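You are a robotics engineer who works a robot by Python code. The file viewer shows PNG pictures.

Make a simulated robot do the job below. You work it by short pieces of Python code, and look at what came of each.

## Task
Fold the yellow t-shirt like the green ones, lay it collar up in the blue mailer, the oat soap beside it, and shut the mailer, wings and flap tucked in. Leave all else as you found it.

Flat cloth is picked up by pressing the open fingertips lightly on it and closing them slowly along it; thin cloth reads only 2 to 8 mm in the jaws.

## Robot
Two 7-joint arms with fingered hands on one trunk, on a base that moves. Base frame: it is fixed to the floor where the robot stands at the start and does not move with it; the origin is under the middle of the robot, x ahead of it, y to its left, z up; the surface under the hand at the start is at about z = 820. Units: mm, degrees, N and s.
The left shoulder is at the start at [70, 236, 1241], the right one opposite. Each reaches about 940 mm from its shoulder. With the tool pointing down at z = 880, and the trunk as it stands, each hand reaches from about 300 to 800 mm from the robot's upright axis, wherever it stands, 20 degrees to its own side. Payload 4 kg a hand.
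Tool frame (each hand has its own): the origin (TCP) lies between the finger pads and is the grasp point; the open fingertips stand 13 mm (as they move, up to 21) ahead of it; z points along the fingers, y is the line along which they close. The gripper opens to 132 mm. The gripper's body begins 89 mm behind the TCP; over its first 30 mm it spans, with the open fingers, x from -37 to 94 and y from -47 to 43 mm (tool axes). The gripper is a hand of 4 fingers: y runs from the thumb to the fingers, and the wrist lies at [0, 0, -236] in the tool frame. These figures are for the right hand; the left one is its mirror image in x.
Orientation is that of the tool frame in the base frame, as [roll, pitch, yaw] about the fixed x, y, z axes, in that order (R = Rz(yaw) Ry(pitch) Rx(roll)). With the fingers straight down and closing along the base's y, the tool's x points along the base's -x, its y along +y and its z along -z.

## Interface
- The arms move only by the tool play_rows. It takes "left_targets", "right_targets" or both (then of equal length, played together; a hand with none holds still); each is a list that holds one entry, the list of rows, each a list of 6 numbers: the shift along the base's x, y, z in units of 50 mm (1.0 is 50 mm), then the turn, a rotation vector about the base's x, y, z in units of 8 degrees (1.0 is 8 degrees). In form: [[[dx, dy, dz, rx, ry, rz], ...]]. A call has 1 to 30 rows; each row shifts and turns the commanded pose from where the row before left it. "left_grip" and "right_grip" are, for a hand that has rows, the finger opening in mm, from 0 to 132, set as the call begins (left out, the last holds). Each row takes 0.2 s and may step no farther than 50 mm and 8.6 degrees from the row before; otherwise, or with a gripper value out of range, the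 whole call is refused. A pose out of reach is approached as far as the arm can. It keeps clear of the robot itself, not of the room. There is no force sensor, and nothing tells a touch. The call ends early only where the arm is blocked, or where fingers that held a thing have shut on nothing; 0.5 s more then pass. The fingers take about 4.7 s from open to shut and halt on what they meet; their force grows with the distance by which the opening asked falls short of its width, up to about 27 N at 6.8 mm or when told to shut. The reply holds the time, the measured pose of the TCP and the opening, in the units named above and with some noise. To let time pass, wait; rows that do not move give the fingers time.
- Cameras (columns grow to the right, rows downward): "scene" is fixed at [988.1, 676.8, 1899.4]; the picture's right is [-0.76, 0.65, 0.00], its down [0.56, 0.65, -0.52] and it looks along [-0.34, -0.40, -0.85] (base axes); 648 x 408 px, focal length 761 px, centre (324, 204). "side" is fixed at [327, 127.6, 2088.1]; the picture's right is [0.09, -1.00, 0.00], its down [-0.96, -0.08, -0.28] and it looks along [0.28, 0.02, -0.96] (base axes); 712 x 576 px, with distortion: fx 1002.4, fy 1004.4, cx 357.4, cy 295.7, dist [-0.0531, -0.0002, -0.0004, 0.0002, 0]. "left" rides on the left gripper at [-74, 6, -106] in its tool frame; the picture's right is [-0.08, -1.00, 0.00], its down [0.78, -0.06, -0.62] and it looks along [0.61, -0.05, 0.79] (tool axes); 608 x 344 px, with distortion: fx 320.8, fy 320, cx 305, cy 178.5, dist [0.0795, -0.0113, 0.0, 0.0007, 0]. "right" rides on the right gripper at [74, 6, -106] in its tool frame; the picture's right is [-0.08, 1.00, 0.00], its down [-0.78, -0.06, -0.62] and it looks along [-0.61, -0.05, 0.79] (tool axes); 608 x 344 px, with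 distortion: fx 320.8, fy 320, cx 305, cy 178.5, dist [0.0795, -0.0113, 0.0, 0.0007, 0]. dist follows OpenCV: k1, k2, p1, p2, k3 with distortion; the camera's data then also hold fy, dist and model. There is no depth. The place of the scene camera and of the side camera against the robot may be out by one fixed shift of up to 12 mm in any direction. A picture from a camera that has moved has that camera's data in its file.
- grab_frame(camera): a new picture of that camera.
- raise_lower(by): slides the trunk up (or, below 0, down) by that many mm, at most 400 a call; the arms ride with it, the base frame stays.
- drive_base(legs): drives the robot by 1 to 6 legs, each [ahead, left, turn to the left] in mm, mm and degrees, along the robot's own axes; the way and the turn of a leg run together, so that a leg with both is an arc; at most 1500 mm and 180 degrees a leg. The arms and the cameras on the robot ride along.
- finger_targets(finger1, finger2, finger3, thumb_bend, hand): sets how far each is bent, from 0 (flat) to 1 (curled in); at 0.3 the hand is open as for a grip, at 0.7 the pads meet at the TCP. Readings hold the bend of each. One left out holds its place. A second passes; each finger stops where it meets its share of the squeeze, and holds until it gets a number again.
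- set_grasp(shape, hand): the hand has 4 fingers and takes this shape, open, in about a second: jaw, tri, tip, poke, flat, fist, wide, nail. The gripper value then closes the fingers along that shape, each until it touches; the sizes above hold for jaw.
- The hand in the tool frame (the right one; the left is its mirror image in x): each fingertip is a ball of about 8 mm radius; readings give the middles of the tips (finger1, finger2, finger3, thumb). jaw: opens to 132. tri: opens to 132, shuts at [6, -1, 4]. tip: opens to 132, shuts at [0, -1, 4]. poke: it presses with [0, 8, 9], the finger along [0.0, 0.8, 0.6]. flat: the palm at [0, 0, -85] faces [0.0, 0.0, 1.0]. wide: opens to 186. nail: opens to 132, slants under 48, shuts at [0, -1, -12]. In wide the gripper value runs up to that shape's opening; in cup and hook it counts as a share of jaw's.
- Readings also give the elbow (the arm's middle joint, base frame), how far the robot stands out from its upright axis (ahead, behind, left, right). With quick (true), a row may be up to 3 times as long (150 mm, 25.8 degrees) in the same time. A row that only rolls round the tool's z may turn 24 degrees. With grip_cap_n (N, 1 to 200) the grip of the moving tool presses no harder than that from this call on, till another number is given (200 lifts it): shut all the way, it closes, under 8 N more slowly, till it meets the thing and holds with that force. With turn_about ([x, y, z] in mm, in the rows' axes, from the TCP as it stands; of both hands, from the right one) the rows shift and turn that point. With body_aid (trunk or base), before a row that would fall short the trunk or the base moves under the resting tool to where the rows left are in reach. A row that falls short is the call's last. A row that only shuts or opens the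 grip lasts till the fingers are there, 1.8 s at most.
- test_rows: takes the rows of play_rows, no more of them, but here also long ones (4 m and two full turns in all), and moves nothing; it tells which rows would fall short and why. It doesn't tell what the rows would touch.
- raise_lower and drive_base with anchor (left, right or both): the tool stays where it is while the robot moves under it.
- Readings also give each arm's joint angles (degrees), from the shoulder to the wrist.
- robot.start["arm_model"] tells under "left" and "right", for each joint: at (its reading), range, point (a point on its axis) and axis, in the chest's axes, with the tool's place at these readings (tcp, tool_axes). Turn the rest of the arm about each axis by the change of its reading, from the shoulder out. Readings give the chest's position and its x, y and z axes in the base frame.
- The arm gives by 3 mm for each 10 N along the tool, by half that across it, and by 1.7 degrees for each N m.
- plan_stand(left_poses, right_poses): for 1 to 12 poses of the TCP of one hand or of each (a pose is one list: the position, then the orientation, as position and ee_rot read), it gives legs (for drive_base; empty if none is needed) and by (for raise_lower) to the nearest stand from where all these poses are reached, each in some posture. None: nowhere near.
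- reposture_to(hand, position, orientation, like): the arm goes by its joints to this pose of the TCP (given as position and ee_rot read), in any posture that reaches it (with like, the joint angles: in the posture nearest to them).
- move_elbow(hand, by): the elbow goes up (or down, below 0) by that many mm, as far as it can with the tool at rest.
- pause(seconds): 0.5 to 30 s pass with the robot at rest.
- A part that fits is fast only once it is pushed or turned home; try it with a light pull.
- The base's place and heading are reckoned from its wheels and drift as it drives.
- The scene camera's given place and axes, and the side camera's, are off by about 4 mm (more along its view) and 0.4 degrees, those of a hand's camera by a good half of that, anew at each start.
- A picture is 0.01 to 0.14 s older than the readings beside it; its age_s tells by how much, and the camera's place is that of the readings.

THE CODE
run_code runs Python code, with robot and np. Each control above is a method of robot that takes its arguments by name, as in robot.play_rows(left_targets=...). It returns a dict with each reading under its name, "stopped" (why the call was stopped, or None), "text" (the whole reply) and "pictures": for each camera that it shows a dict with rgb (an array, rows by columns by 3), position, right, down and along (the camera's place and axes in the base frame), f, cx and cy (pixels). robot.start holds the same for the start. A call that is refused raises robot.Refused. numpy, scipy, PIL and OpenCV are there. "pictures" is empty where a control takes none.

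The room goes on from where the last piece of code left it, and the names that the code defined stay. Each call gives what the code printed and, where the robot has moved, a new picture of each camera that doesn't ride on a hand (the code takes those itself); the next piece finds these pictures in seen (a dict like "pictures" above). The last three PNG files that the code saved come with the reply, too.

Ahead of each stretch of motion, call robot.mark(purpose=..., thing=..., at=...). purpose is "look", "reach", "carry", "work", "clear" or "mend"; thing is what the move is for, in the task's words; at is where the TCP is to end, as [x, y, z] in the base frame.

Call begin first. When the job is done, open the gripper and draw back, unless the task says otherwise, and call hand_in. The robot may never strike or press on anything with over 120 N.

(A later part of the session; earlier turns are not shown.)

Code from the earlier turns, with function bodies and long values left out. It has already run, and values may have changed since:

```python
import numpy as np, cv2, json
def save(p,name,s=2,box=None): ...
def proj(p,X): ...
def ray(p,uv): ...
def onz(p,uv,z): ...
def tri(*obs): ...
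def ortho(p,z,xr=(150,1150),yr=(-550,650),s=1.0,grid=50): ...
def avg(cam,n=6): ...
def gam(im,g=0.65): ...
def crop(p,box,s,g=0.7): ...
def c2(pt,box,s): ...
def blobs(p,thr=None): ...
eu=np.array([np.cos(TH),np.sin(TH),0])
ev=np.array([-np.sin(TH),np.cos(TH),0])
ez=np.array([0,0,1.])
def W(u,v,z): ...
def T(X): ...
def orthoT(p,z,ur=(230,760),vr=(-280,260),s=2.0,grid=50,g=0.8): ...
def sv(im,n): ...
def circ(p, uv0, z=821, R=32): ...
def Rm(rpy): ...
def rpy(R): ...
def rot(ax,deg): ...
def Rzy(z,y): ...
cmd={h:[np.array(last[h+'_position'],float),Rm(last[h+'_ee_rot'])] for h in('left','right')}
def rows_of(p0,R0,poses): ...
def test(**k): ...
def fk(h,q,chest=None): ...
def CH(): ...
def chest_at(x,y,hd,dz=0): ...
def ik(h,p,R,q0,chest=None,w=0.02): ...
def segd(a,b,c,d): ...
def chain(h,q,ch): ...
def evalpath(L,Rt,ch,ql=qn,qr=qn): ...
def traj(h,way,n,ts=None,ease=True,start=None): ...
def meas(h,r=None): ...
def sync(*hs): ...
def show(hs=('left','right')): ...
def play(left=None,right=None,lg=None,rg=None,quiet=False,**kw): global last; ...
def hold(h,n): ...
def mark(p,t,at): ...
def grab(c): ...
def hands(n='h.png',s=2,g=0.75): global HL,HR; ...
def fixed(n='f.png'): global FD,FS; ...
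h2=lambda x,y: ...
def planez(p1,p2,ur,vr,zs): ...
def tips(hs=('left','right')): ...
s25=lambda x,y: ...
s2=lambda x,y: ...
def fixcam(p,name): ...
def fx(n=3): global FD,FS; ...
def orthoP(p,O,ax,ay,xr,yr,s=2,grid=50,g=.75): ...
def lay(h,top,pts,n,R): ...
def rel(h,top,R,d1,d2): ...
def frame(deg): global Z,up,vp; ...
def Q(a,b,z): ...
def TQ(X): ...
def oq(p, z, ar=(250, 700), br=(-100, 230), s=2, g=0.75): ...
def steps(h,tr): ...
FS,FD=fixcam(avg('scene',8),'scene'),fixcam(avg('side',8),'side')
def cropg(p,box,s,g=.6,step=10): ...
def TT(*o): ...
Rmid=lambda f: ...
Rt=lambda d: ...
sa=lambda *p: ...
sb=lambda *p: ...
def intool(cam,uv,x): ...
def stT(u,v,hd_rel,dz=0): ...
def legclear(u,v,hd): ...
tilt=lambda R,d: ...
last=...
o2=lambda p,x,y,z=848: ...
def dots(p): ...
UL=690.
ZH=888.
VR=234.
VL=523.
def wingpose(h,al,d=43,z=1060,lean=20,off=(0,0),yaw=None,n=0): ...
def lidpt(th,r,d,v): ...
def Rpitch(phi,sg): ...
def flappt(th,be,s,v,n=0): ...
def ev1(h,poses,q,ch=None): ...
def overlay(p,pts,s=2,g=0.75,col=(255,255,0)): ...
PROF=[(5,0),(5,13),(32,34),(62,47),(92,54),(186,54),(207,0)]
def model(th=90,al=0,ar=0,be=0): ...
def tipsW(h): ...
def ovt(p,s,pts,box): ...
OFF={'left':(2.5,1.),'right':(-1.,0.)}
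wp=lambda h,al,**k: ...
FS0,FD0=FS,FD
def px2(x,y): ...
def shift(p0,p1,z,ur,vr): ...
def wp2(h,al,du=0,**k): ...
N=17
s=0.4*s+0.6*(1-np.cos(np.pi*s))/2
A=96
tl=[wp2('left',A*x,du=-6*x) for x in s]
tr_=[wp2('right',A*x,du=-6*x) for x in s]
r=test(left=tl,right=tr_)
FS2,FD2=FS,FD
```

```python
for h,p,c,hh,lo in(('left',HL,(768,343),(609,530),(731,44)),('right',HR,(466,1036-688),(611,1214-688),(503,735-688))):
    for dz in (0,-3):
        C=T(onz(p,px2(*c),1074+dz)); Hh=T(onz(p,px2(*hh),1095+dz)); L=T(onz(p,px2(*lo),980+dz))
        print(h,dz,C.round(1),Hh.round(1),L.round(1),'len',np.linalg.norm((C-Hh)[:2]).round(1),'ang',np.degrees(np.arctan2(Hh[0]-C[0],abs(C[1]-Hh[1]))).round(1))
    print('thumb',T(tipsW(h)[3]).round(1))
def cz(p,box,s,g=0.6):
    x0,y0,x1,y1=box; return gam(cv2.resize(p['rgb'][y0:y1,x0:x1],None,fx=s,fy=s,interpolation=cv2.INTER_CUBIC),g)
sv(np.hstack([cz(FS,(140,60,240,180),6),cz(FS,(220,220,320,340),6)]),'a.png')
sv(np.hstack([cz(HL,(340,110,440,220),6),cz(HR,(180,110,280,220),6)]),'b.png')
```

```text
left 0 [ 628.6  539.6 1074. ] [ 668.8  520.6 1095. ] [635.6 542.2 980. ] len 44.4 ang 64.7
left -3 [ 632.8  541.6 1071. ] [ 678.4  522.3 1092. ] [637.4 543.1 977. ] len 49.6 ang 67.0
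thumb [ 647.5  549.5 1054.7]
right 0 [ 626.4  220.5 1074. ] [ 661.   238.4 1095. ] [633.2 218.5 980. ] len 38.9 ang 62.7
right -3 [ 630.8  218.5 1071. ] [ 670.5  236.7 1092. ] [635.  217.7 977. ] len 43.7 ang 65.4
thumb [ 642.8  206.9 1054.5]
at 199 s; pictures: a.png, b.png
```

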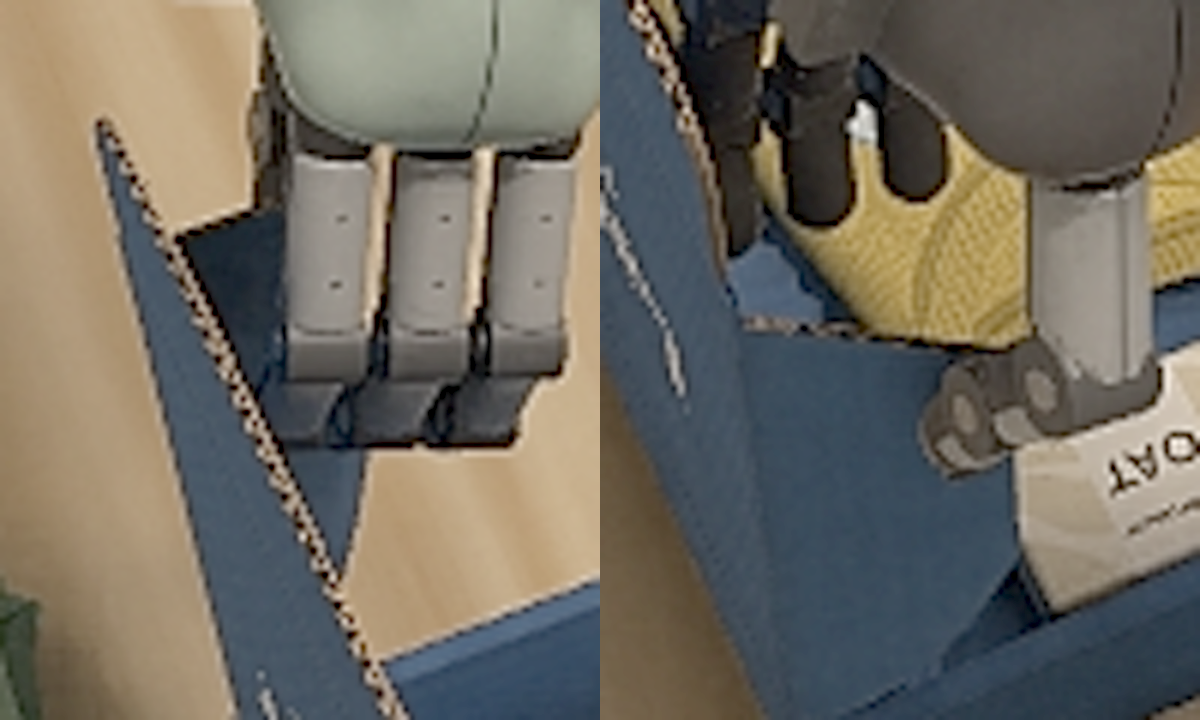

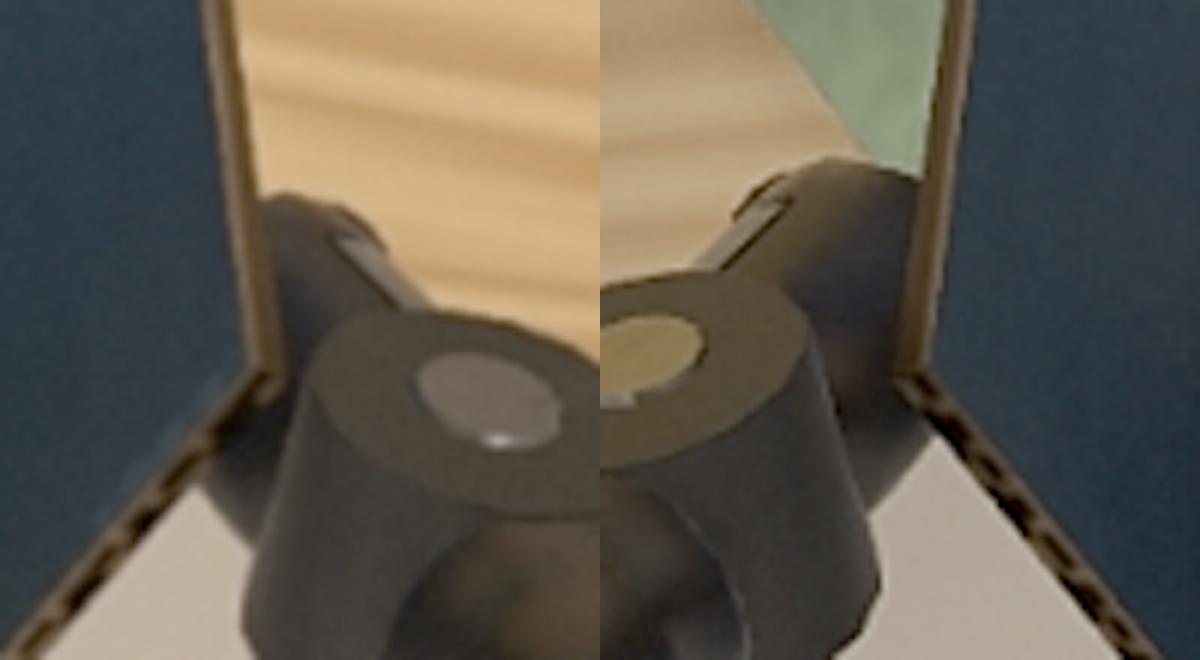

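```python
sv(orthoT(FD,889,(440,740),(190,570),3.0,g=0.6),'a.png')
sv(orthoT(FS,889,(440,740),(190,570),3.0,g=0.6),'b.png')
def rigid(p0,p1,z,ur,vr,s=2.0):
    a=orthoT(p0,z,ur,vr,s,0).astype(np.float32).mean(2); b=orthoT(p1,z,ur,vr,s,0).astype(np.float32).mean(2)
    M=np.eye(2,3,dtype=np.float32)
    cc,M=cv2.findTransformECC(a,b,M,cv2.MOTION_EUCLIDEAN,(3,200,1e-6),None,5)
    def f(u,v):
        x,y=M@np.array([(vr[1]-v)*s,(ur[1]-u)*s,1]); return round(ur[1]-y/s,1),round(vr[1]-x/s,1)
    return cc,f
cc,f=rigid(FD0,FD,855,(510,630),(305,515))
print(cc,[f(*x) for x in[(690,234),(690,523),(478,222),(478,535)]])
```

```text
0.9715236491501762 [(np.float64(692.6), np.float64(232.6)), (np.float64(684.5), np.float64(521.5)), (np.float64(481.0), np.float64(214.7)), (np.float64(472.2), np.float64(527.5))]
at 199 s; pictures: a.png, b.png
```

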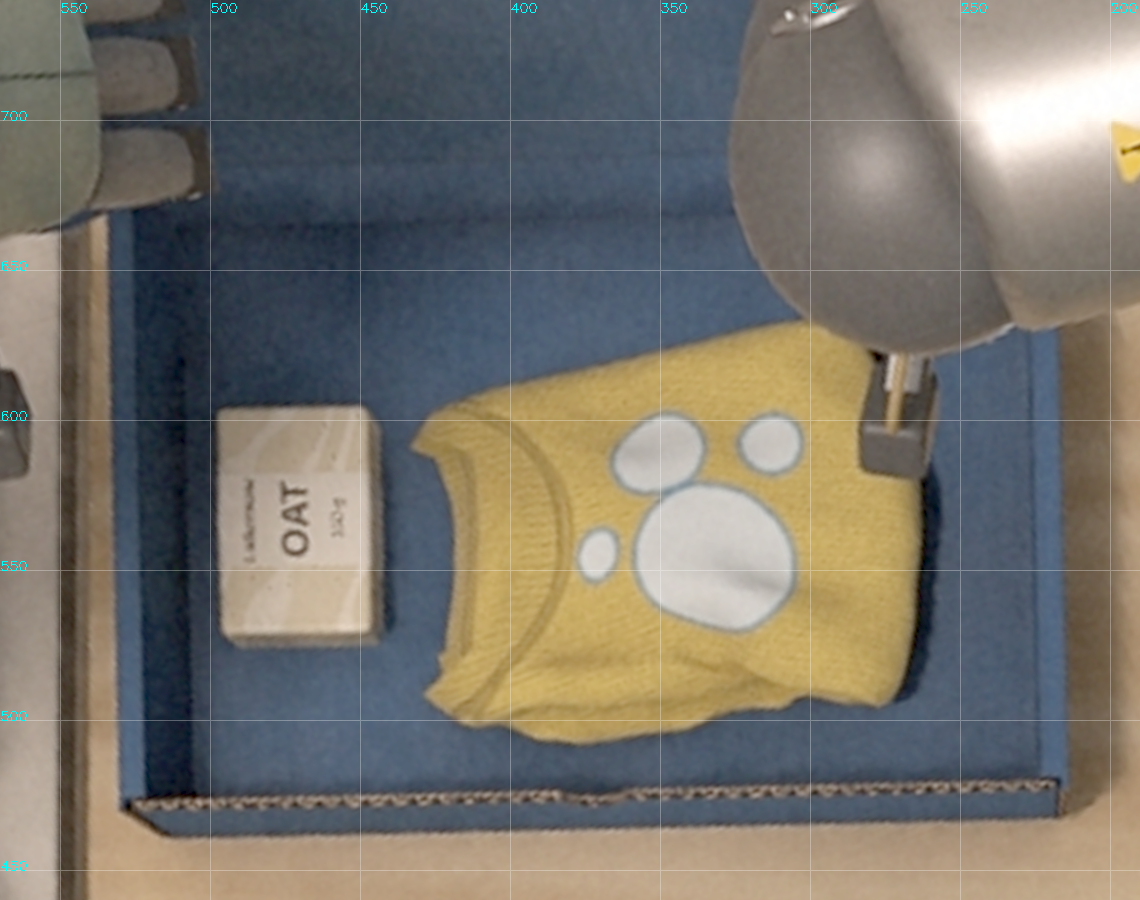

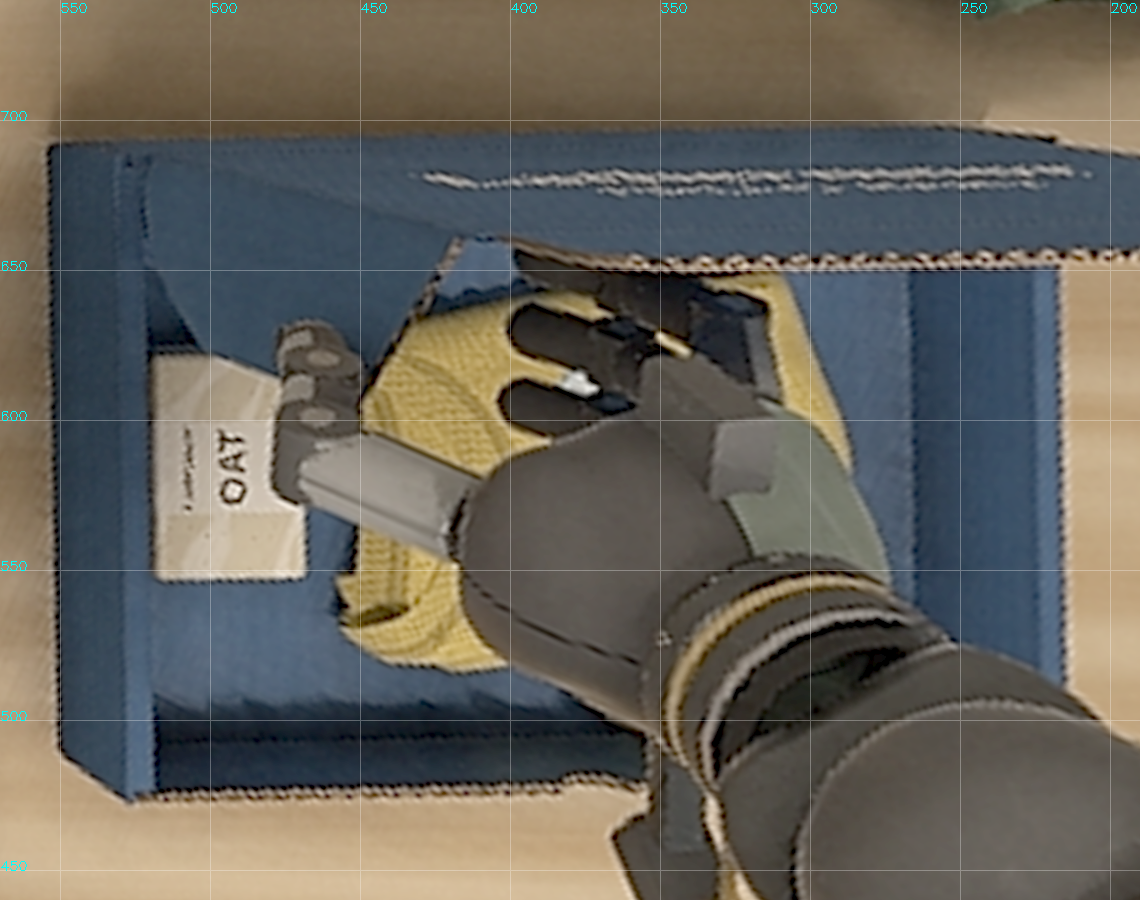

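```python
HG={'left':np.array([684.,523.5]),'right':np.array([689.,233.5])}; BY=1.6
THUMB=np.array([0,-33.8,3.8])
def thumbpose(h,al,yaw,rad=42,z=1054.5):
    s=1 if h=='left' else -1
    Q=rot(ez,s*al+BY)
    c=W(*HG[h],z)+Q@(rad*s*ev+9.5*eu)
    R=wingpose(h,yaw)[1]
    return c-R@THUMB,R
P={}
for h in('left','right'):
    P[h]=traj(h,[thumbpose(h,85,92,43),thumbpose(h,108,88),thumbpose(h,130,85)],8)
    P[h]+=[P[h][-1]]*2
    P[h]+=traj(h,[thumbpose(h,105,85),thumbpose(h,80,85,43)],5,start=P[h][-1])
    print(h,[T(p).round() for p,R in P[h]][::2],steps(h,P[h]))
r=test(**P)
if 'every row' in r['text']:
    mark('work','mailer wings',P['right'][8][0])
    FS3,FD3=FS,FD
    play(**P)
    hands(); fx(2)
    cc,f=rigid(FD0,FD,855,(510,630),(305,515)); print(cc,[f(*x) for x in[(690,234),(690,523),(478,222),(478,535)]])
```

```text
left [array([ 647.,  513., 1058.]), array([ 642.,  502., 1058.]), array([ 639.,  486., 1058.]), array([ 641.,  473., 1058.]), array([ 642.,  469., 1058.]), array([ 641.,  474., 1058.]), array([ 636.,  492., 1058.]), array([ 639.,  506., 1058.])] (np.float64(9.8), np.float64(1.9))
right [array([ 646.,  245., 1058.]), array([ 647.,  254., 1058.]), array([ 644.,  270., 1058.]), array([ 645.,  282., 1058.]), array([ 646.,  286., 1058.]), array([ 644.,  281., 1058.]), array([ 642.,  263., 1058.]), array([ 645.,  249., 1058.])] (np.float64(9.7), np.float64(1.9))
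every row is in reach
left fingertips at the last pose, as now bent (base frame): [[724.0, 289.0, 1046.0], [745.0, 280.0, 1053.0], [764.0, 273.0, 1062.0], [766.0, 339.0, 1056.0]]
right fingertips at the last pose, as now bent (base frame): [[674.0, 95.0, 1045.0], [695.0, 90.0, 1053.0], [717.0, 87.0, 1061.0], [682.0, 27.0, 1055.0]]
left T [ 639.4  505.9 1058.5] err [0.8 0.3 0.4] rot [0.2 0.  0.1] open 44.7 bend [0.56, 0.56, 0.56, 0.56] q [ 118.   34. -107.  108.  -69.    6.   50.]
right T [ 644.3  247.6 1058.7] err [-0.2 -1.5  0.6] rot [-0.1 -0.1  0.1] open 46.4 bend [0.56, 0.56, 0.56, 0.56] q [ 134.   25. -119.  125.  -68.    9.  109.]
t 202.8 stopped None chest [186.3, 156.8, 1241.2]
0.9672916584261892 [(np.float64(696.2), np.float64(234.3)), (np.float64(681.0), np.float64(522.9)), (np.float64(485.1), np.float64(211.2)), (np.float64(468.7), np.float64(523.8))]
at 203 s; pictures: scene, side, h.png
```

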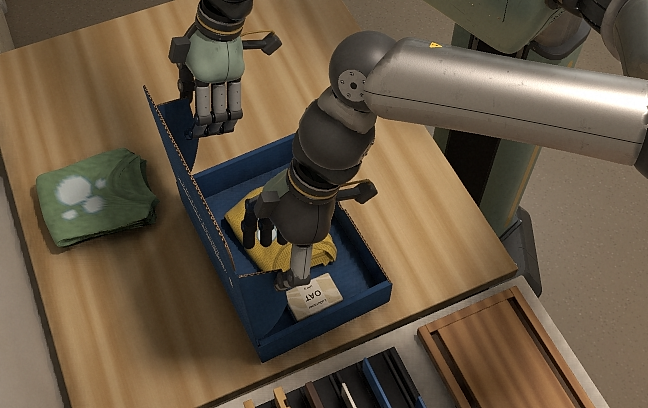

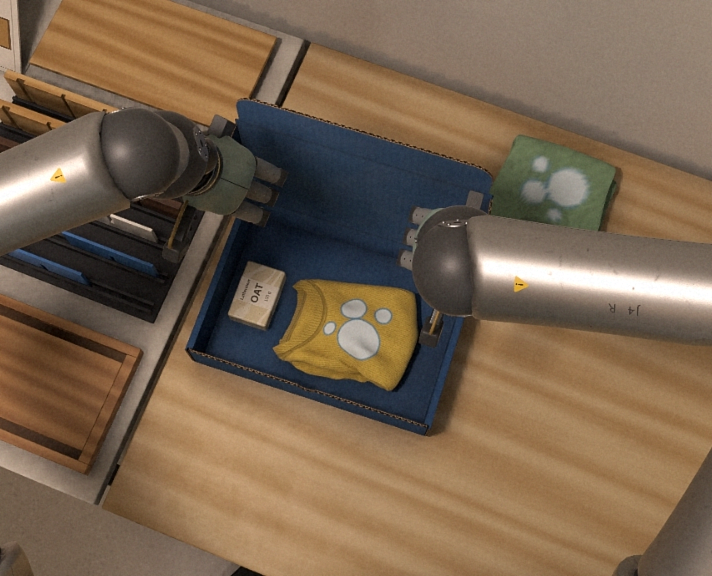

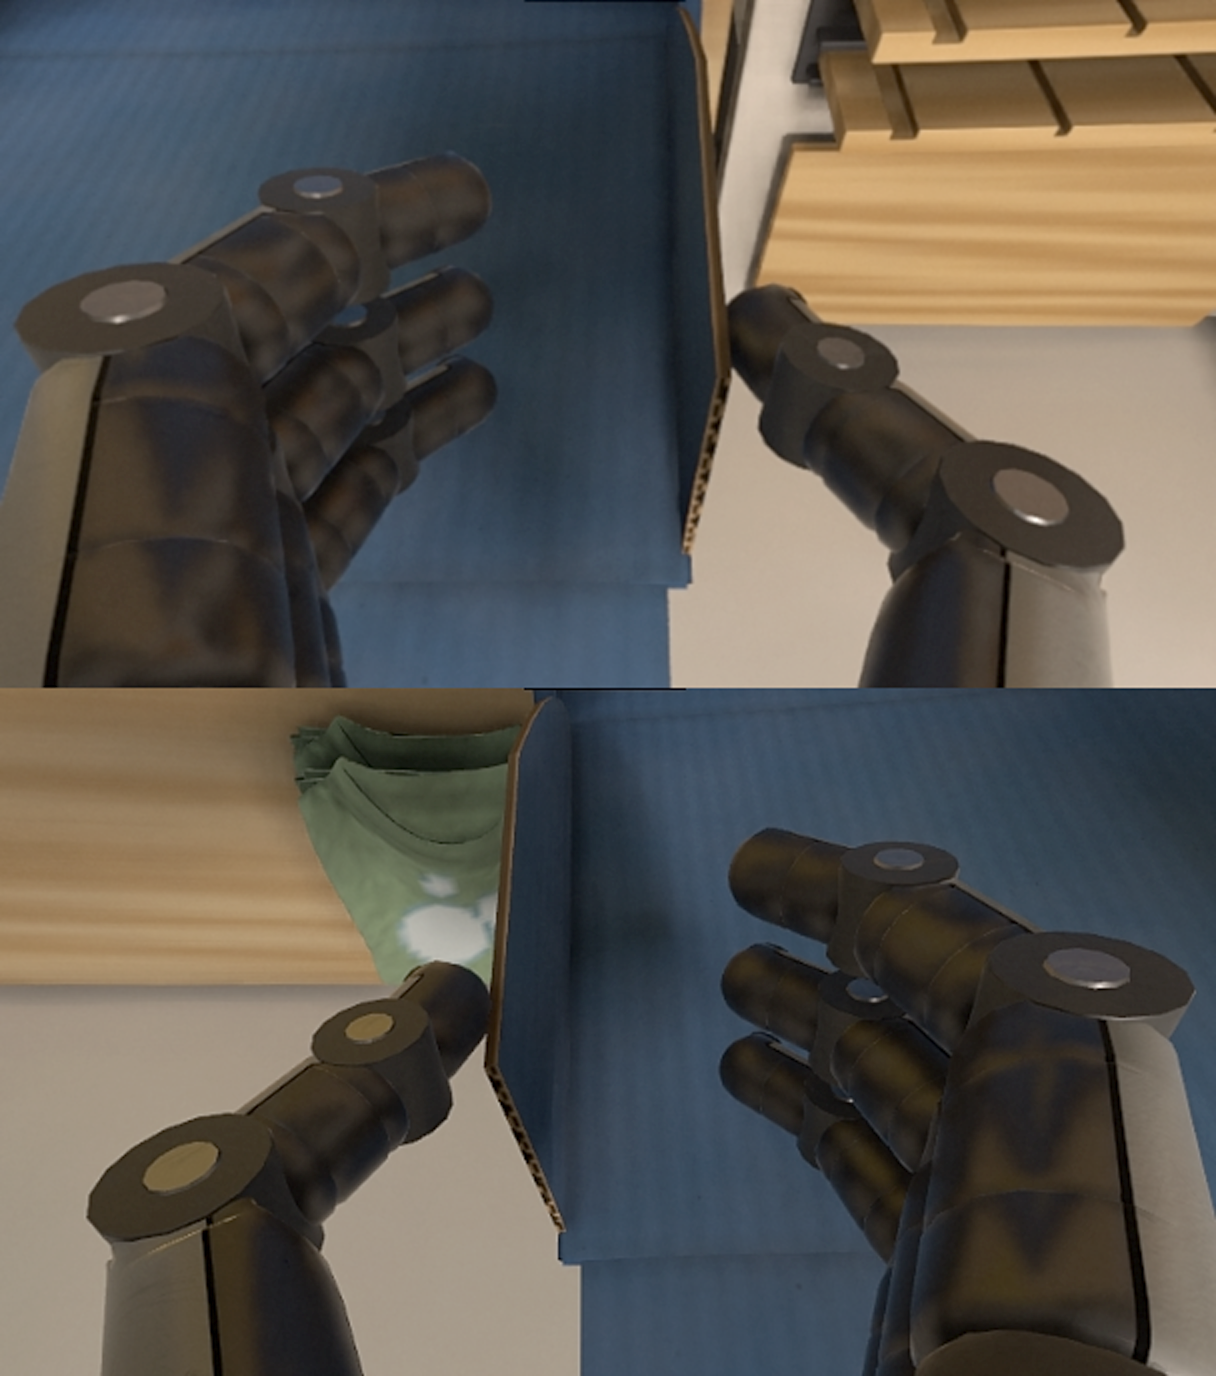

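```python
def Rlid(th): return rot(ev,-(90-th))   # turns upright lid to angle th
print(T(Rlid(0)@ez))
def wlow(h,th,al=93,lean=10,d=42,r=170,n=3,back=0):
    s=1 if h=='left' else -1
    H=W(UL,VL if h=='left' else VR,ZH)
    p=rot(ez,s*al)@(d*s*ev-n*eu)+r*ez
    R=Rlid(th)@wingpose(h,al,lean=lean)[1]
    return H+Rlid(th)@p-back*R[:,2],R
qL=np.array(last['left_joint angles']); qR=np.array(last['right_joint angles'])
def run(h,poses,q,ch):
    E=[];Q=[]
    for p,R in poses:
        q,e=ik(h,p,R,q,ch); E.append(round(e)); Q.append(q)
    return E,Q
for st in [(134,199,20,0),(134,199,20,150),(134,199,20,-100),(60,250,10,0),(60,250,10,-100),(40,300,5,0),(20,340,0,0),(20,340,0,-100),(0,380,0,0)]:
    ch=stT(*st); out=[]
    for h,q in(('left',qL),('right',qR)):
        E,Q=run(h,[wlow(h,t) for t in(90,70,55,45,36)]+[wlow(h,36,back=70)],q,ch); out.append((E,Q[-2].round().tolist()))
    print(st,legclear(*st[:3]),*out)
```

```text
[-1.  0.  0.]
(134, 199, 20, 0) [138, 65] ([0, 0, 0, 3, 0, 52], [-22.0, 21.0, 2.0, 144.0, -31.0, -48.0, -50.0]) ([0, 0, 0, 46, 87, 107], [126.0, -23.0, -124.0, 136.0, -84.0, -12.0, 172.0])
(134, 199, 20, 150) [138, 65] ([0, 0, 0, 0, 0, 0], [13.0, 59.0, -77.0, 121.0, 39.0, -30.0, -48.0]) ([0, 0, 16, 60, 102, 137], [94.0, -23.0, -146.0, 116.0, -84.0, -36.0, 172.0])
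(134, 199, 20, -100) [138, 65] ([0, 0, 0, 30, 46, 101], [9.0, 24.0, 9.0, 144.0, -84.0, -49.0, 3.0]) ([0, 0, 5, 19, 55, 63], [145.0, -23.0, -110.0, 141.0, -84.0, 4.0, 172.0])
(60, 250, 10, 0) [196, 60] ([0, 0, 0, 0, 0, 45], [32.0, 64.0, -82.0, 141.0, 46.0, -57.0, -50.0]) ([0, 0, 0, 0, 44, 68], [122.0, -23.0, -136.0, 134.0, -84.0, -32.0, 172.0])
(60, 250, 10, -100) [196, 60] ([0, 0, 0, 11, 29, 96], [21.0, 37.0, -12.0, 144.0, -84.0, -65.0, 29.0]) ([0, 0, 0, 0, 18, 38], [139.0, -21.0, -123.0, 143.0, -84.0, -20.0, 172.0])
(40, 300, 5, 0) [245, 35] ([0, 0, 0, 0, 0, 46], [99.0, 38.0, -129.0, 140.0, -64.0, -84.0, 95.0]) ([0, 0, 0, 0, 30, 57], [120.0, -23.0, -142.0, 134.0, -84.0, -41.0, 172.0])
(20, 340, 0, 0) [291, 23] ([0, 0, 0, 0, 0, 39], [80.0, 50.0, -109.0, 140.0, -54.0, -87.0, 69.0]) ([0, 0, 0, 0, 13, 42], [118.0, -23.0, -147.0, 133.0, -84.0, -50.0, 172.0])
(20, 340, 0, -100) [291, 23] ([0, 0, 0, 7, 24, 85], [127.0, 8.0, -140.0, 144.0, -84.0, -56.0, 149.0]) ([0, 0, 0, 0, 0, 46], [136.0, -16.0, -136.0, 143.0, -78.0, -42.0, 165.0])
(0, 380, 0, 0) [335, 9] ([0, 0, 0, 0, 14, 36], [114.0, -7.0, -147.0, 133.0, -84.0, -60.0, 159.0]) ([0, 0, 0, 0, 14, 36], [114.0, -7.0, -147.0, 133.0, -84.0, -60.0, 159.0])
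at 203 s; pictures: none, as the robot has not moved
```

```python
BOX={'c':np.array([688.6,378.6]),'yaw':3.0}
HOFF={'left':np.array([2.5,2.0,0]),'right':np.array([-1.,1.0,0])}
def bx(p,h=None):
    # model point (base frame, box at original place) -> actual
    o=W(UL,(VL+VR)/2,0); q=rot(ez,BOX['yaw'])@(p-o)+W(*BOX['c'],0)
    return q+(W(*HOFF[h]) if h else 0)
def bR(R): return rot(ez,BOX['yaw'])@R
def strad(h,th,phi,A=(-28,9.5,160),B=(5.5,-38,165),back=0):
    s=1 if h=='left' else -1
    H=W(UL,VL if h=='left' else VR,ZH)
    L=lambda a:a[0]*s*ev+a[1]*eu+a[2]*ez
    a,b=L(A),L(B); ab=b-a; D=np.sqrt(ab@ab-23**2-1)
    ta=np.array([0,-D/2-1,4.]); tb=np.array([23.*s,D/2-1,5.])   # inner finger: -x for right, +x for left
    e1=ab/np.linalg.norm(ab); t1=(tb-ta)/np.linalg.norm(tb-ta)
    e2=-ez-(-ez@e1)*e1; e2/=np.linalg.norm(e2); t2=np.array([0,0,1.])-t1[2]*t1; t2/=np.linalg.norm(t2)
    e3=np.cross(e1,e2); 
    if e3@(s*ev)>0: e3=-e3
    e2=np.cos(np.radians(phi))*e2+np.sin(np.radians(phi))*e3
    R=np.column_stack([e1,e2,np.cross(e1,e2)])@np.column_stack([t1,t2,np.cross(t1,t2)]).T
    p=a-R@ta-back*R[:,2]
    return bx(H+Rlid(th)@p,h),bR(Rlid(th)@R),D-18
for h in('left','right'):
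    for th,ph in((90,15),(22,60)):
        p,R,o=strad(h,th,ph); print(h,th,T(p).round(),'x',T(R[:,0]).round(2),'y',T(R[:,1]).round(2),'z',T(R[:,2]).round(2),round(o,1))
ch=CH()
qL0=np.array([118,33,-117,83,-62,34,-100.]); qR0=np.array([122,53,-112,112,-66,23,-50.])
for p0,p1 in((15,45),(15,60),(25,75),(25,90)):
    ths=[90,75,60,45,33,22]; phs=np.linspace(p0,p1,6)
    print('phi',p0,p1)
    evalpath([strad('left',t,f)[:2] for t,f in zip(ths,phs)],[strad('right',t,f)[:2] for t,f in zip(ths,phs)],ch,qL0,qR0)
```

```text
left 90 [ 679.  521. 1052.] x [-0.79 -0.55  0.28] y [-0.58  0.82 -0.01] z [-0.22 -0.17 -0.96] 35.6
left 22 [538. 512. 940.] x [-0.96 -0.23 -0.18] y [-0.05  0.71 -0.7 ] z [ 0.29 -0.66 -0.69] 35.6
right 90 [ 691.  239. 1052.] x [ 0.84 -0.47 -0.28] y [-0.49 -0.87 -0.01] z [-0.24  0.14 -0.96] 35.6
right 22 [549. 233. 940.] x [ 0.98 -0.13  0.18] y [ 0.03 -0.72 -0.7 ] z [ 0.22  0.69 -0.69] 35.6
phi 15 45
[ 679.  521. 1052.] [ 116.   -4. -147.   48.  -74.   72. -124.] 3 | [ 124.   29. -125.   91.  -66.   44.  -69.] 0 sep 282 elb [ 559.  378. 1371.] [ 550. -202. 1404.]
[ 638.  519. 1044.] [ 121.   23. -125.   83.  -63.   42. -105.] 0 | [ 123.   41. -115.  113.  -64.   24.  -58.] 0 sep 282 elb [ 518.  528. 1398.] [ 523. -266. 1384.]
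[ 599.  517. 1025.] [ 116.   43. -113.  104.  -60.   24. -103.] 0 | [ 119.   49. -109.  131.  -63.    5.  -51.] 0 sep 282 elb [ 474.  625. 1351.] [ 509. -300. 1355.]
[567. 515. 998.] [ 103.   58. -102.  118.  -56.    9. -110.] 0 | [ 89.  52. -80. 144. -80. -18. -49.] 4 sep 281 elb [ 422.  687. 1284.] [ 525. -312. 1242.]
[548. 514. 970.] [  87.   68.  -92.  124.  -49.    3. -122.] 0 | [ 62.  51. -61. 144. -84. -34. -64.] 33 sep 270 elb [ 375.  714. 1234.] [ 506. -311. 1141.]
[536. 513. 942.] [  72.   73.  -85.  125.  -39.    2. -137.] 0 | [  12.   38.  -20.  144.  -84.  -50. -104.] 40 sep 270 elb [ 338.  726. 1205.] [ 371. -275.  974.]
phi 15 60
[ 679.  521. 1052.] [ 116.   -4. -147.   48.  -74.   72. -124.] 3 | [ 124.   29. -125.   91.  -66.   44.  -69.] 0 sep 282 elb [ 559.  378. 1371.] [ 550. -202. 1404.]
[ 638.  519. 1043.] [ 121.   23. -126.   81.  -62.   46. -107.] 0 | [ 122.   43. -114.  113.  -63.   25.  -60.] 0 sep 282 elb [ 521.  526. 1394.] [ 521. -276. 1374.]
[ 600.  517. 1024.] [ 115.   42. -114.   99.  -59.   31. -107.] 0 | [ 114.   54. -105.  130.  -61.    7.  -57.] 0 sep 282 elb [ 479.  622. 1347.] [ 498. -323. 1329.]
[568. 515. 996.] [ 103.   56. -104.  110.  -55.   21. -115.] 0 | [102.  61. -99. 142. -58. -11. -63.] 0 sep 282 elb [ 432.  680. 1284.] [ 478. -352. 1277.]
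[550. 513. 968.] [  91.   64.  -96.  113.  -50.   20. -127.] 0 | [ 32.  51. -26. 144. -84. -23. -85.] 9 sep 278 elb [ 398.  704. 1241.] [ 430. -327. 1061.]
[538. 512. 940.] [  81.   66.  -93.  112.  -45.   22. -140.] 0 | [   6.   40.   -5.  144.  -84.  -28. -111.] 6 sep 278 elb [ 380.  711. 1215.] [ 342. -291.  977.]
phi 25 75
[ 679.  521. 1050.] [ 116.    0. -147.   50.  -68.   78. -120.] 22 | [ 120.   34. -122.   89.  -64.   48.  -72.] 0 sep 277 elb [ 561.  402. 1368.] [ 549. -231. 1378.]
[ 638.  519. 1041.] [ 118.   19. -132.   71.  -60.   62. -113.] 0 | [ 115.   50. -109.  110.  -60.   30.  -66.] 0 sep 282 elb [ 535.  508. 1381.] [ 512. -306. 1336.]
[ 600.  516. 1022.] [ 113.   38. -118.   88.  -58.   47. -114.] 0 | [105.  61. -99. 125. -57.  15. -68.] 0 sep 281 elb [ 495.  605. 1342.] [ 477. -351. 1285.]
[570. 514. 994.] [ 104.   51. -109.   98.  -54.   39. -123.] 0 | [ 89.  69. -89. 136. -51.   2. -79.] 0 sep 280 elb [ 456.  661. 1290.] [ 441. -378. 1238.]
[551. 512. 966.] [  96.   56. -105.  100.  -51.   39. -134.] 0 | [ 71.  74. -82. 138. -42.  -3. -97.] 0 sep 278 elb [ 438.  679. 1256.] [ 409. -392. 1206.]
[540. 510. 938.] [  91.   56. -107.   97.  -48.   43. -146.] 0 | [  57.   76.  -77.  136.  -34.   -2. -115.] 0 sep 276 elb [ 436.  680. 1237.] [ 390. -397. 1185.]
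phi 25 90
[ 679.  521. 1050.] [ 116.    0. -147.   50.  -68.   78. -120.] 22 | [ 120.   34. -122.   89.  -64.   48.  -72.] 0 sep 277 elb [ 561.  402. 1368.] [ 549. -231. 1378.]
[ 638.  519. 1040.] [ 117.   18. -134.   68.  -59.   66. -114.] 0 | [ 113.   51. -108.  109.  -60.   32.  -68.] 0 sep 282 elb [ 539.  502. 1378.] [ 510. -312. 1327.]
[ 601.  516. 1021.] [ 112.   35. -122.   83.  -57.   55. -117.] 0 | [100.  63. -96. 123. -54.  20. -73.] 0 sep 281 elb [ 506.  592. 1340.] [ 469. -359. 1270.]
[570. 513. 992.] [ 104.   45. -115.   89.  -54.   52. -127.] 0 | [ 83.  71. -87. 130. -47.  12. -87.] 0 sep 278 elb [ 479.  639. 1295.] [ 430. -384. 1225.]
[552. 511. 964.] [ 100.   46. -117.   87.  -50.   57. -140.] 0 | [  67.   74.  -80.  129.  -39.   14. -104.] 0 sep 275 elb [ 479.  643. 1272.] [ 408. -392. 1197.]
[540. 508. 936.] [  99.   41. -125.   82.  -43.   66. -150.] 0 | [  58.   72.  -77.  124.  -37.   20. -120.] 0 sep 271 elb [ 498.  624. 1266.] [ 408. -388. 1175.]
at 203 s; pictures: none, as the robot has not moved
```

```python
def bmodel(th=90,al=0,ar=0,be=0,h=None): return [[bx(p,h) for p in poly] for poly in model(th,al,ar,be)]
def showfit(th,al,ar,be,bs=(120,60,420,380),bd=(160,70,520,460)):
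    m=bmodel(th,al,ar,be)
    sv(ovt(FS,4,m,bs),'a.png'); sv(ovt(FD,3,m,bd),'b.png')
showfit(91.5,78,76,0)
```

```text
at 203 s; pictures: a.png, b.png
```

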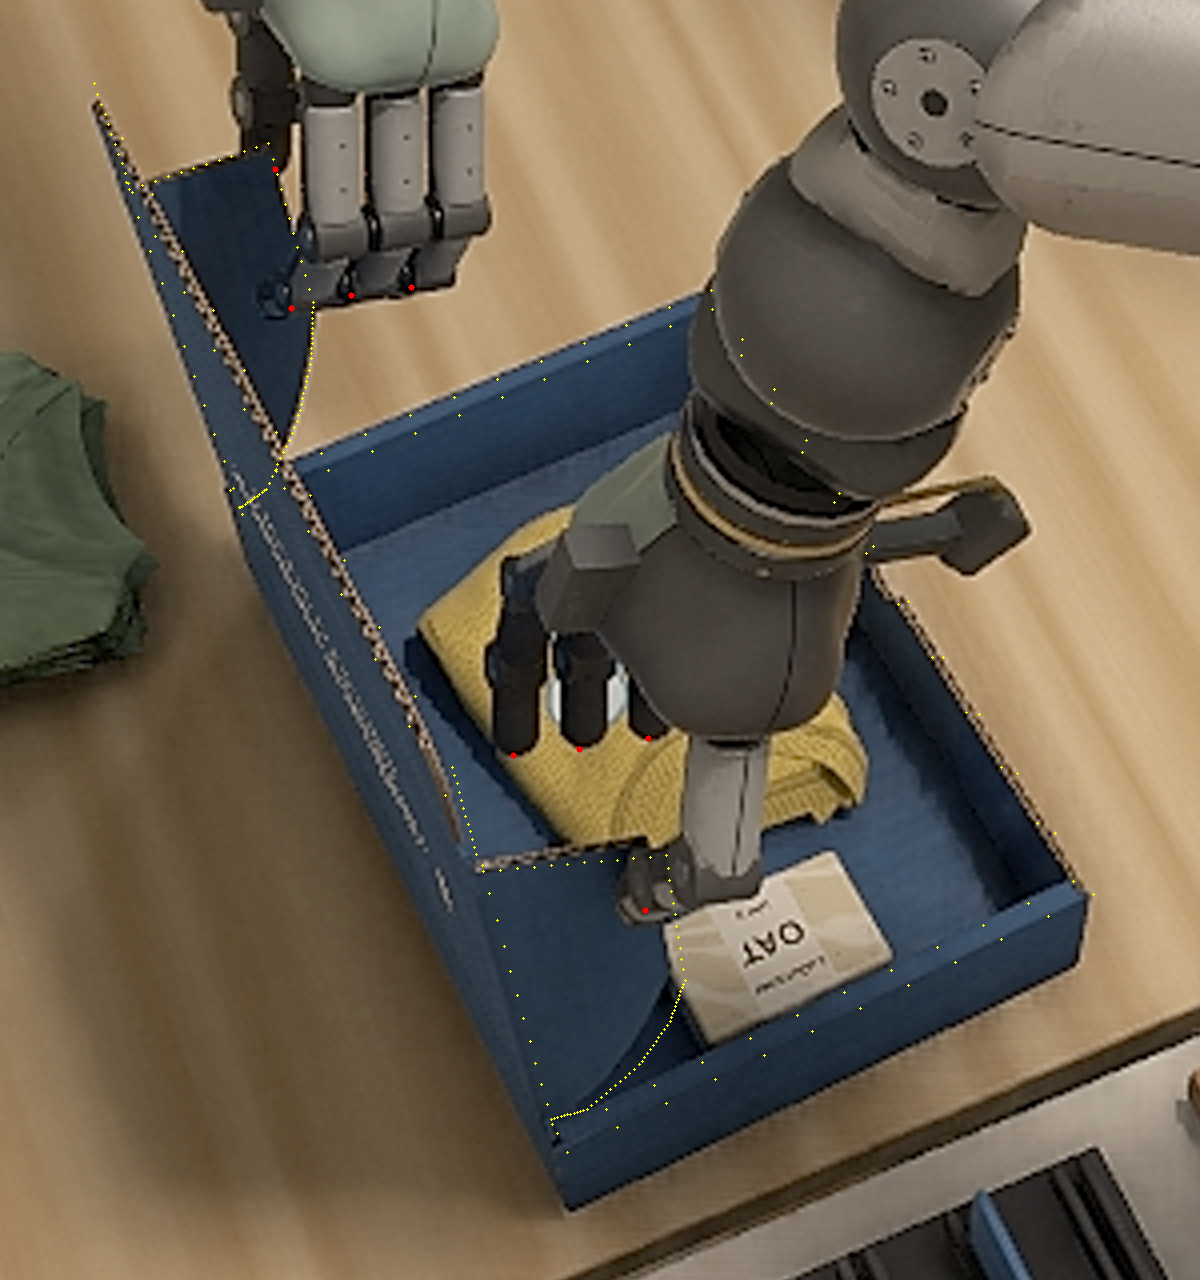

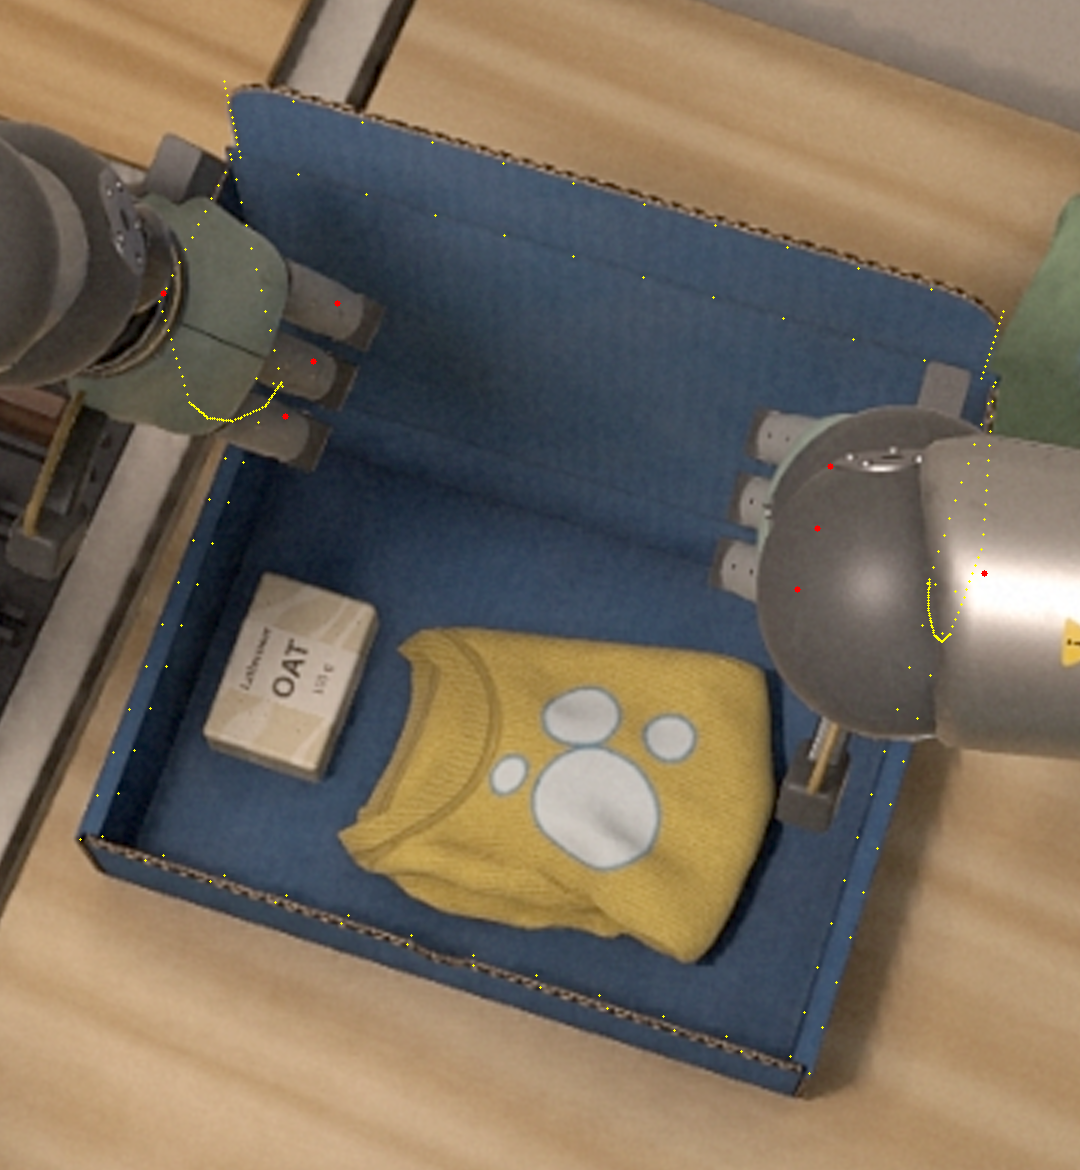

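```python
TH=91.7
def flappose(be,ph,s=45,v=400,back=0,th=None,n=0):
    R=bR(Rpitch(ph,-1)); return bx(flappt(TH if th is None else th,be,s,v,n),'left')-back*R[:,2],R
pl0,Rl0=cmd['left']; pr0,Rr0=cmd['right']
fl=flappose(0,12,back=36)
sr=strad('right',TH,20); sro=(sr[0]-45*ev+20*eu,sr[1])
N=25
up=lambda p,R,s:p-50*R[:,2]+s*8*ev
from scipy.spatial.transform import Rotation as Rot, Slerp
def mixR(Ra,Rb,f): return Slerp([0,1],Rot.from_matrix(np.array([Ra,Rb])))(f).as_matrix()
tl=traj('left',[(up(pl0,Rl0,1),Rl0),(W(615,470,1165),mixR(Rl0,fl[1],.4)),(W(645,420,1182),mixR(Rl0,fl[1],.85)),fl],N,ts=[5,12,20,25])
tr_=traj('right',[(up(pr0,Rr0,-1),Rr0),(W(632,190,1122),mixR(Rr0,sro[1],.3)),(W(672,165,1112),mixR(Rr0,sro[1],.7)),sro],N,ts=[5,11,18,25])
print(steps('left',tl),steps('right',tr_))
def handpts(h,p,R,o):
    # rough spheres of the hand in base frame: (centre,radius)
    s=1 if h=='right' else -1; k=(o-36)/2
    S=[]
    def seg(a,b,r,n=4):
        for t in np.linspace(0,1,n): S.append((np.array(a)*(1-t)+np.array(b)*t,r))
    for x in(-23,0,23):
        seg((x,26+k,5),(x,41+.75*k,-18),8.5); seg((x,41+.75*k,-18),(x,51+.35*k,-48),10); seg((x,51+.35*k,-48),(x,28,-89),10)
    seg((0,-28-k,4),(0,-34-.75*k,-18),8.5); seg((0,-34-.75*k,-18),(0,-51-.35*k,-48),10.5); seg((0,-51-.35*k,-48),(0,-28,-89),11)
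    for x in(-20,0,20):
        for y in(-25,0,25): S.append((np.array([x,y,-108.]),21))
    seg((0,0,-130),(0,0,-170),44,3); seg((0,0,-200),(0,0,-236),55,2)
    S.append((np.array([80.*s,6,-112]),19)); S.append((np.array([-42.*s,0,-108]),16))
    return np.array([p+R@c for c,r in S]),np.array([r for c,r in S])
def boxpts(th,al,ar,be,h=None):
    out={}
    g=lambda a,b:np.arange(a,b+.1,(b-a)/max(1,round((b-a)/4)))
    out['lid']=[lidpt(th,r,0,v) for r in g(0,211) for v in g(VR,VL)]
    out['flap']=[flappt(th,be,s,v) for s in g(0,56) for v in g(239,519)]
    pr_=np.array(PROF[1:])
    for nm,s,v0,a in(('wl',1,VL,al),('wr',-1,VR,ar)):
        a=np.radians(a); out[nm]=[lidpt(th,r,d*np.sin(a),v0+s*d*np.cos(a)) for r in g(5,206) for d in g(0,np.interp(r,*pr_.T))]
    out['walls']=[W(u,v,z) for z in g(822,888) for u,v in [(u,v) for u in g(477,692) for v in(223.5,230,528,533.5)]+[(u,v) for u in(477.5,691.5) for v in g(223,534)]]
    o=W(UL,(VL+VR)/2,0); Rz=rot(ez,BOX['yaw']); off=W(*BOX['c'],0)+(W(*HOFF[h]) if h else 0)
    return {k:(np.array(v)-o)@Rz.T+off for k,v in out.items()}
from scipy.spatial import cKDTree
def clear(h,tr,o,B):
    trees={k:cKDTree(v) for k,v in B.items()}; res={k:[] for k in B}
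    for i,(p,R) in enumerate(tr):
        c,r=handpts(h,p,R,o[i] if np.ndim(o) else o)
        for k,t in trees.items(): res[k].append(int(round((t.query(c)[0]-r-1.5).min())))
    for k in res:
        if min(res[k])<40: print(h,k,res[k])
clear('left',tl,46,boxpts(TH,72,72,0,'left')); clear('right',tr_,46,boxpts(TH,72,72,0,'right'))
r=test(left=tl,right=tr_)
```

```text
(np.float64(16.3), np.float64(6.4)) (np.float64(14.1), np.float64(11.4))
left lid [24, 26, 29, 32, 35, 38, 43, 53, 61, 67, 73, 77, 78, 79, 79, 79, 79, 78, 77, 76, 76, 76, 73, 70, 67]
left flap [35, 36, 35, 35, 35, 38, 42, 49, 55, 53, 51, 49, 45, 41, 37, 34, 30, 27, 24, 21, 20, 20, 22, 25, 27]
left wl [-7, -6, -4, -1, 5, 13, 23, 34, 46, 59, 72, 81, 88, 94, 101, 108, 115, 121, 126, 128, 126, 124, 122, 120, 119]
right lid [25, 27, 30, 34, 37, 40, 45, 52, 59, 65, 70, 71, 68, 65, 61, 55, 48, 42, 37, 32, 29, 26, 24, 23, 23]
right flap [34, 35, 35, 35, 37, 40, 44, 50, 56, 61, 67, 72, 71, 68, 64, 59, 53, 47, 42, 39, 38, 36, 37, 37, 35]
right wr [-7, -4, -1, 4, 11, 19, 24, 29, 36, 45, 48, 48, 47, 47, 47, 47, 47, 42, 37, 32, 29, 26, 24, 23, 23]
every row is in reach
left fingertips at the last pose, as now bent (base frame): [[752.0, 225.0, 1168.0], [746.0, 203.0, 1167.0], [741.0, 180.0, 1168.0], [807.0, 189.0, 1183.0]]
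right fingertips at the last pose, as now bent (base frame): [[732.0, -47.0, 1036.0], [718.0, -31.0, 1045.0], [702.0, -17.0, 1054.0], [764.0, 13.0, 1049.0]]
at 203 s; pictures: scene, side
```

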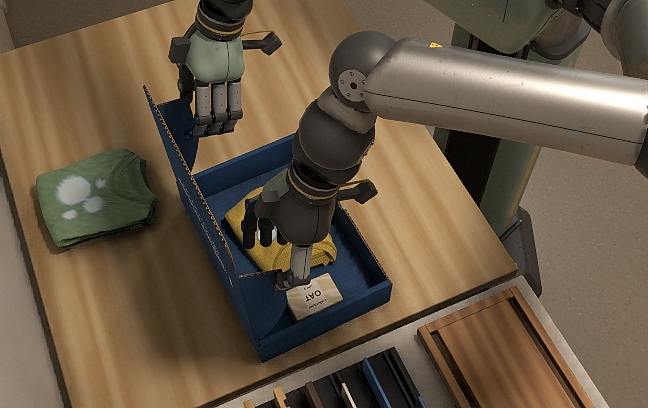

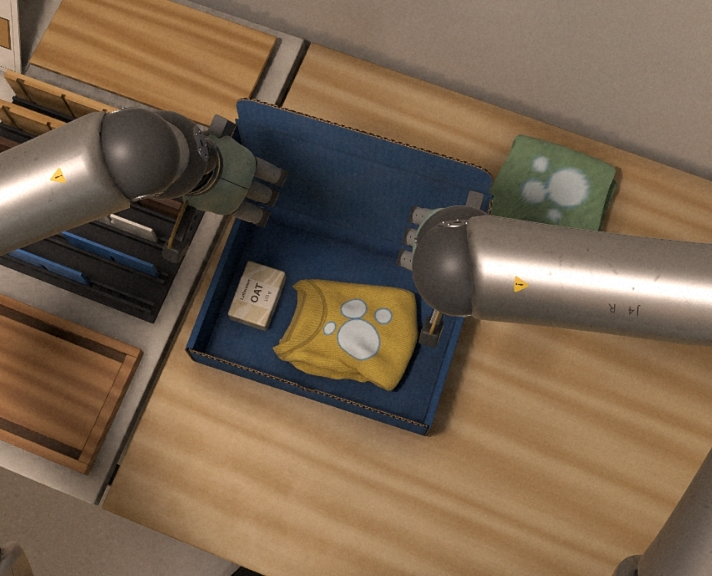

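```python
N=27
tl=traj('left',[(up(pl0,Rl0,1),Rl0),(W(615,470,1165),mixR(Rl0,fl[1],.4)),(W(645,420,1182),mixR(Rl0,fl[1],.8)),fl],N,ts=[5,12,20,27])
tr_=traj('right',[(up(pr0,Rr0,-1),mixR(Rr0,sro[1],.06)),(W(632,190,1122),mixR(Rr0,sro[1],.3)),(W(672,165,1112),mixR(Rr0,sro[1],.63)),sro],N,ts=[4.5,10.5,18.5,27])
print(steps('left',tl),steps('right',tr_))
clear('left',tl,46,boxpts(TH,72,72,0,'left')); clear('right',tr_,46,boxpts(TH,72,72,0,'right'))
if steps('right',tr_)[1]<8.5:
    mark('reach','mailer flap',flappose(0,12)[0])
    play(left=tl,right=tr_,lg=36,rg=36)
    fx(2); hands()
    sv(np.vstack([overlay(HL,bmodel(TH,70,70,0,'left')),overlay(HR,bmodel(TH,70,70,0,'right'))]),'h.png')
    showfit(TH,70,70,0)
```

```text
(np.float64(15.9), np.float64(6.3)) (np.float64(13.6), np.float64(8.2))
left lid [24, 26, 29, 32, 35, 38, 42, 51, 61, 65, 72, 76, 78, 79, 79, 79, 79, 79, 78, 77, 76, 76, 76, 74, 72, 69, 67]
left flap [35, 36, 35, 35, 35, 38, 41, 48, 54, 54, 52, 49, 46, 42, 38, 34, 31, 28, 25, 22, 20, 20, 20, 22, 24, 26, 27]
left wl [-7, -6, -4, -2, 4, 12, 21, 32, 43, 56, 69, 79, 86, 92, 99, 106, 113, 119, 124, 128, 129, 127, 125, 123, 122, 120, 119]
right lid [25, 29, 33, 37, 42, 46, 51, 57, 63, 67, 71, 72, 71, 69, 66, 62, 58, 51, 46, 41, 36, 32, 29, 26, 25, 23, 23]
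right flap [35, 36, 37, 38, 42, 46, 50, 55, 60, 64, 68, 71, 73, 72, 69, 66, 62, 56, 50, 46, 42, 41, 39, 38, 38, 37, 35]
right wr [-7, -5, -2, 3, 11, 19, 23, 29, 37, 45, 48, 48, 47, 45, 44, 44, 43, 42, 39, 36, 34, 32, 29, 26, 25, 23, 23]
left T [ 690.4  402.9 1180.1] err [0.3 0.8 1. ] rot [-0.2 -0.1  0.1] open 36.2 bend [0.59, 0.59, 0.59, 0.59] q [ 136.    5. -119.   81.  -67.   39.  -30.]
right T [ 714.7  193.2 1050.8] err [-0.7 -0.9  0.1] rot [ 0.2  0.1 -0. ] open 36.2 bend [0.59, 0.59, 0.59, 0.59] q [ 125.   34. -130.   87.  -66.   51.  -78.]
t 209.7 stopped None chest [186.8, 155.4, 1241.8]
at 210 s; pictures: scene, side, h.png, a.png, b.png
```

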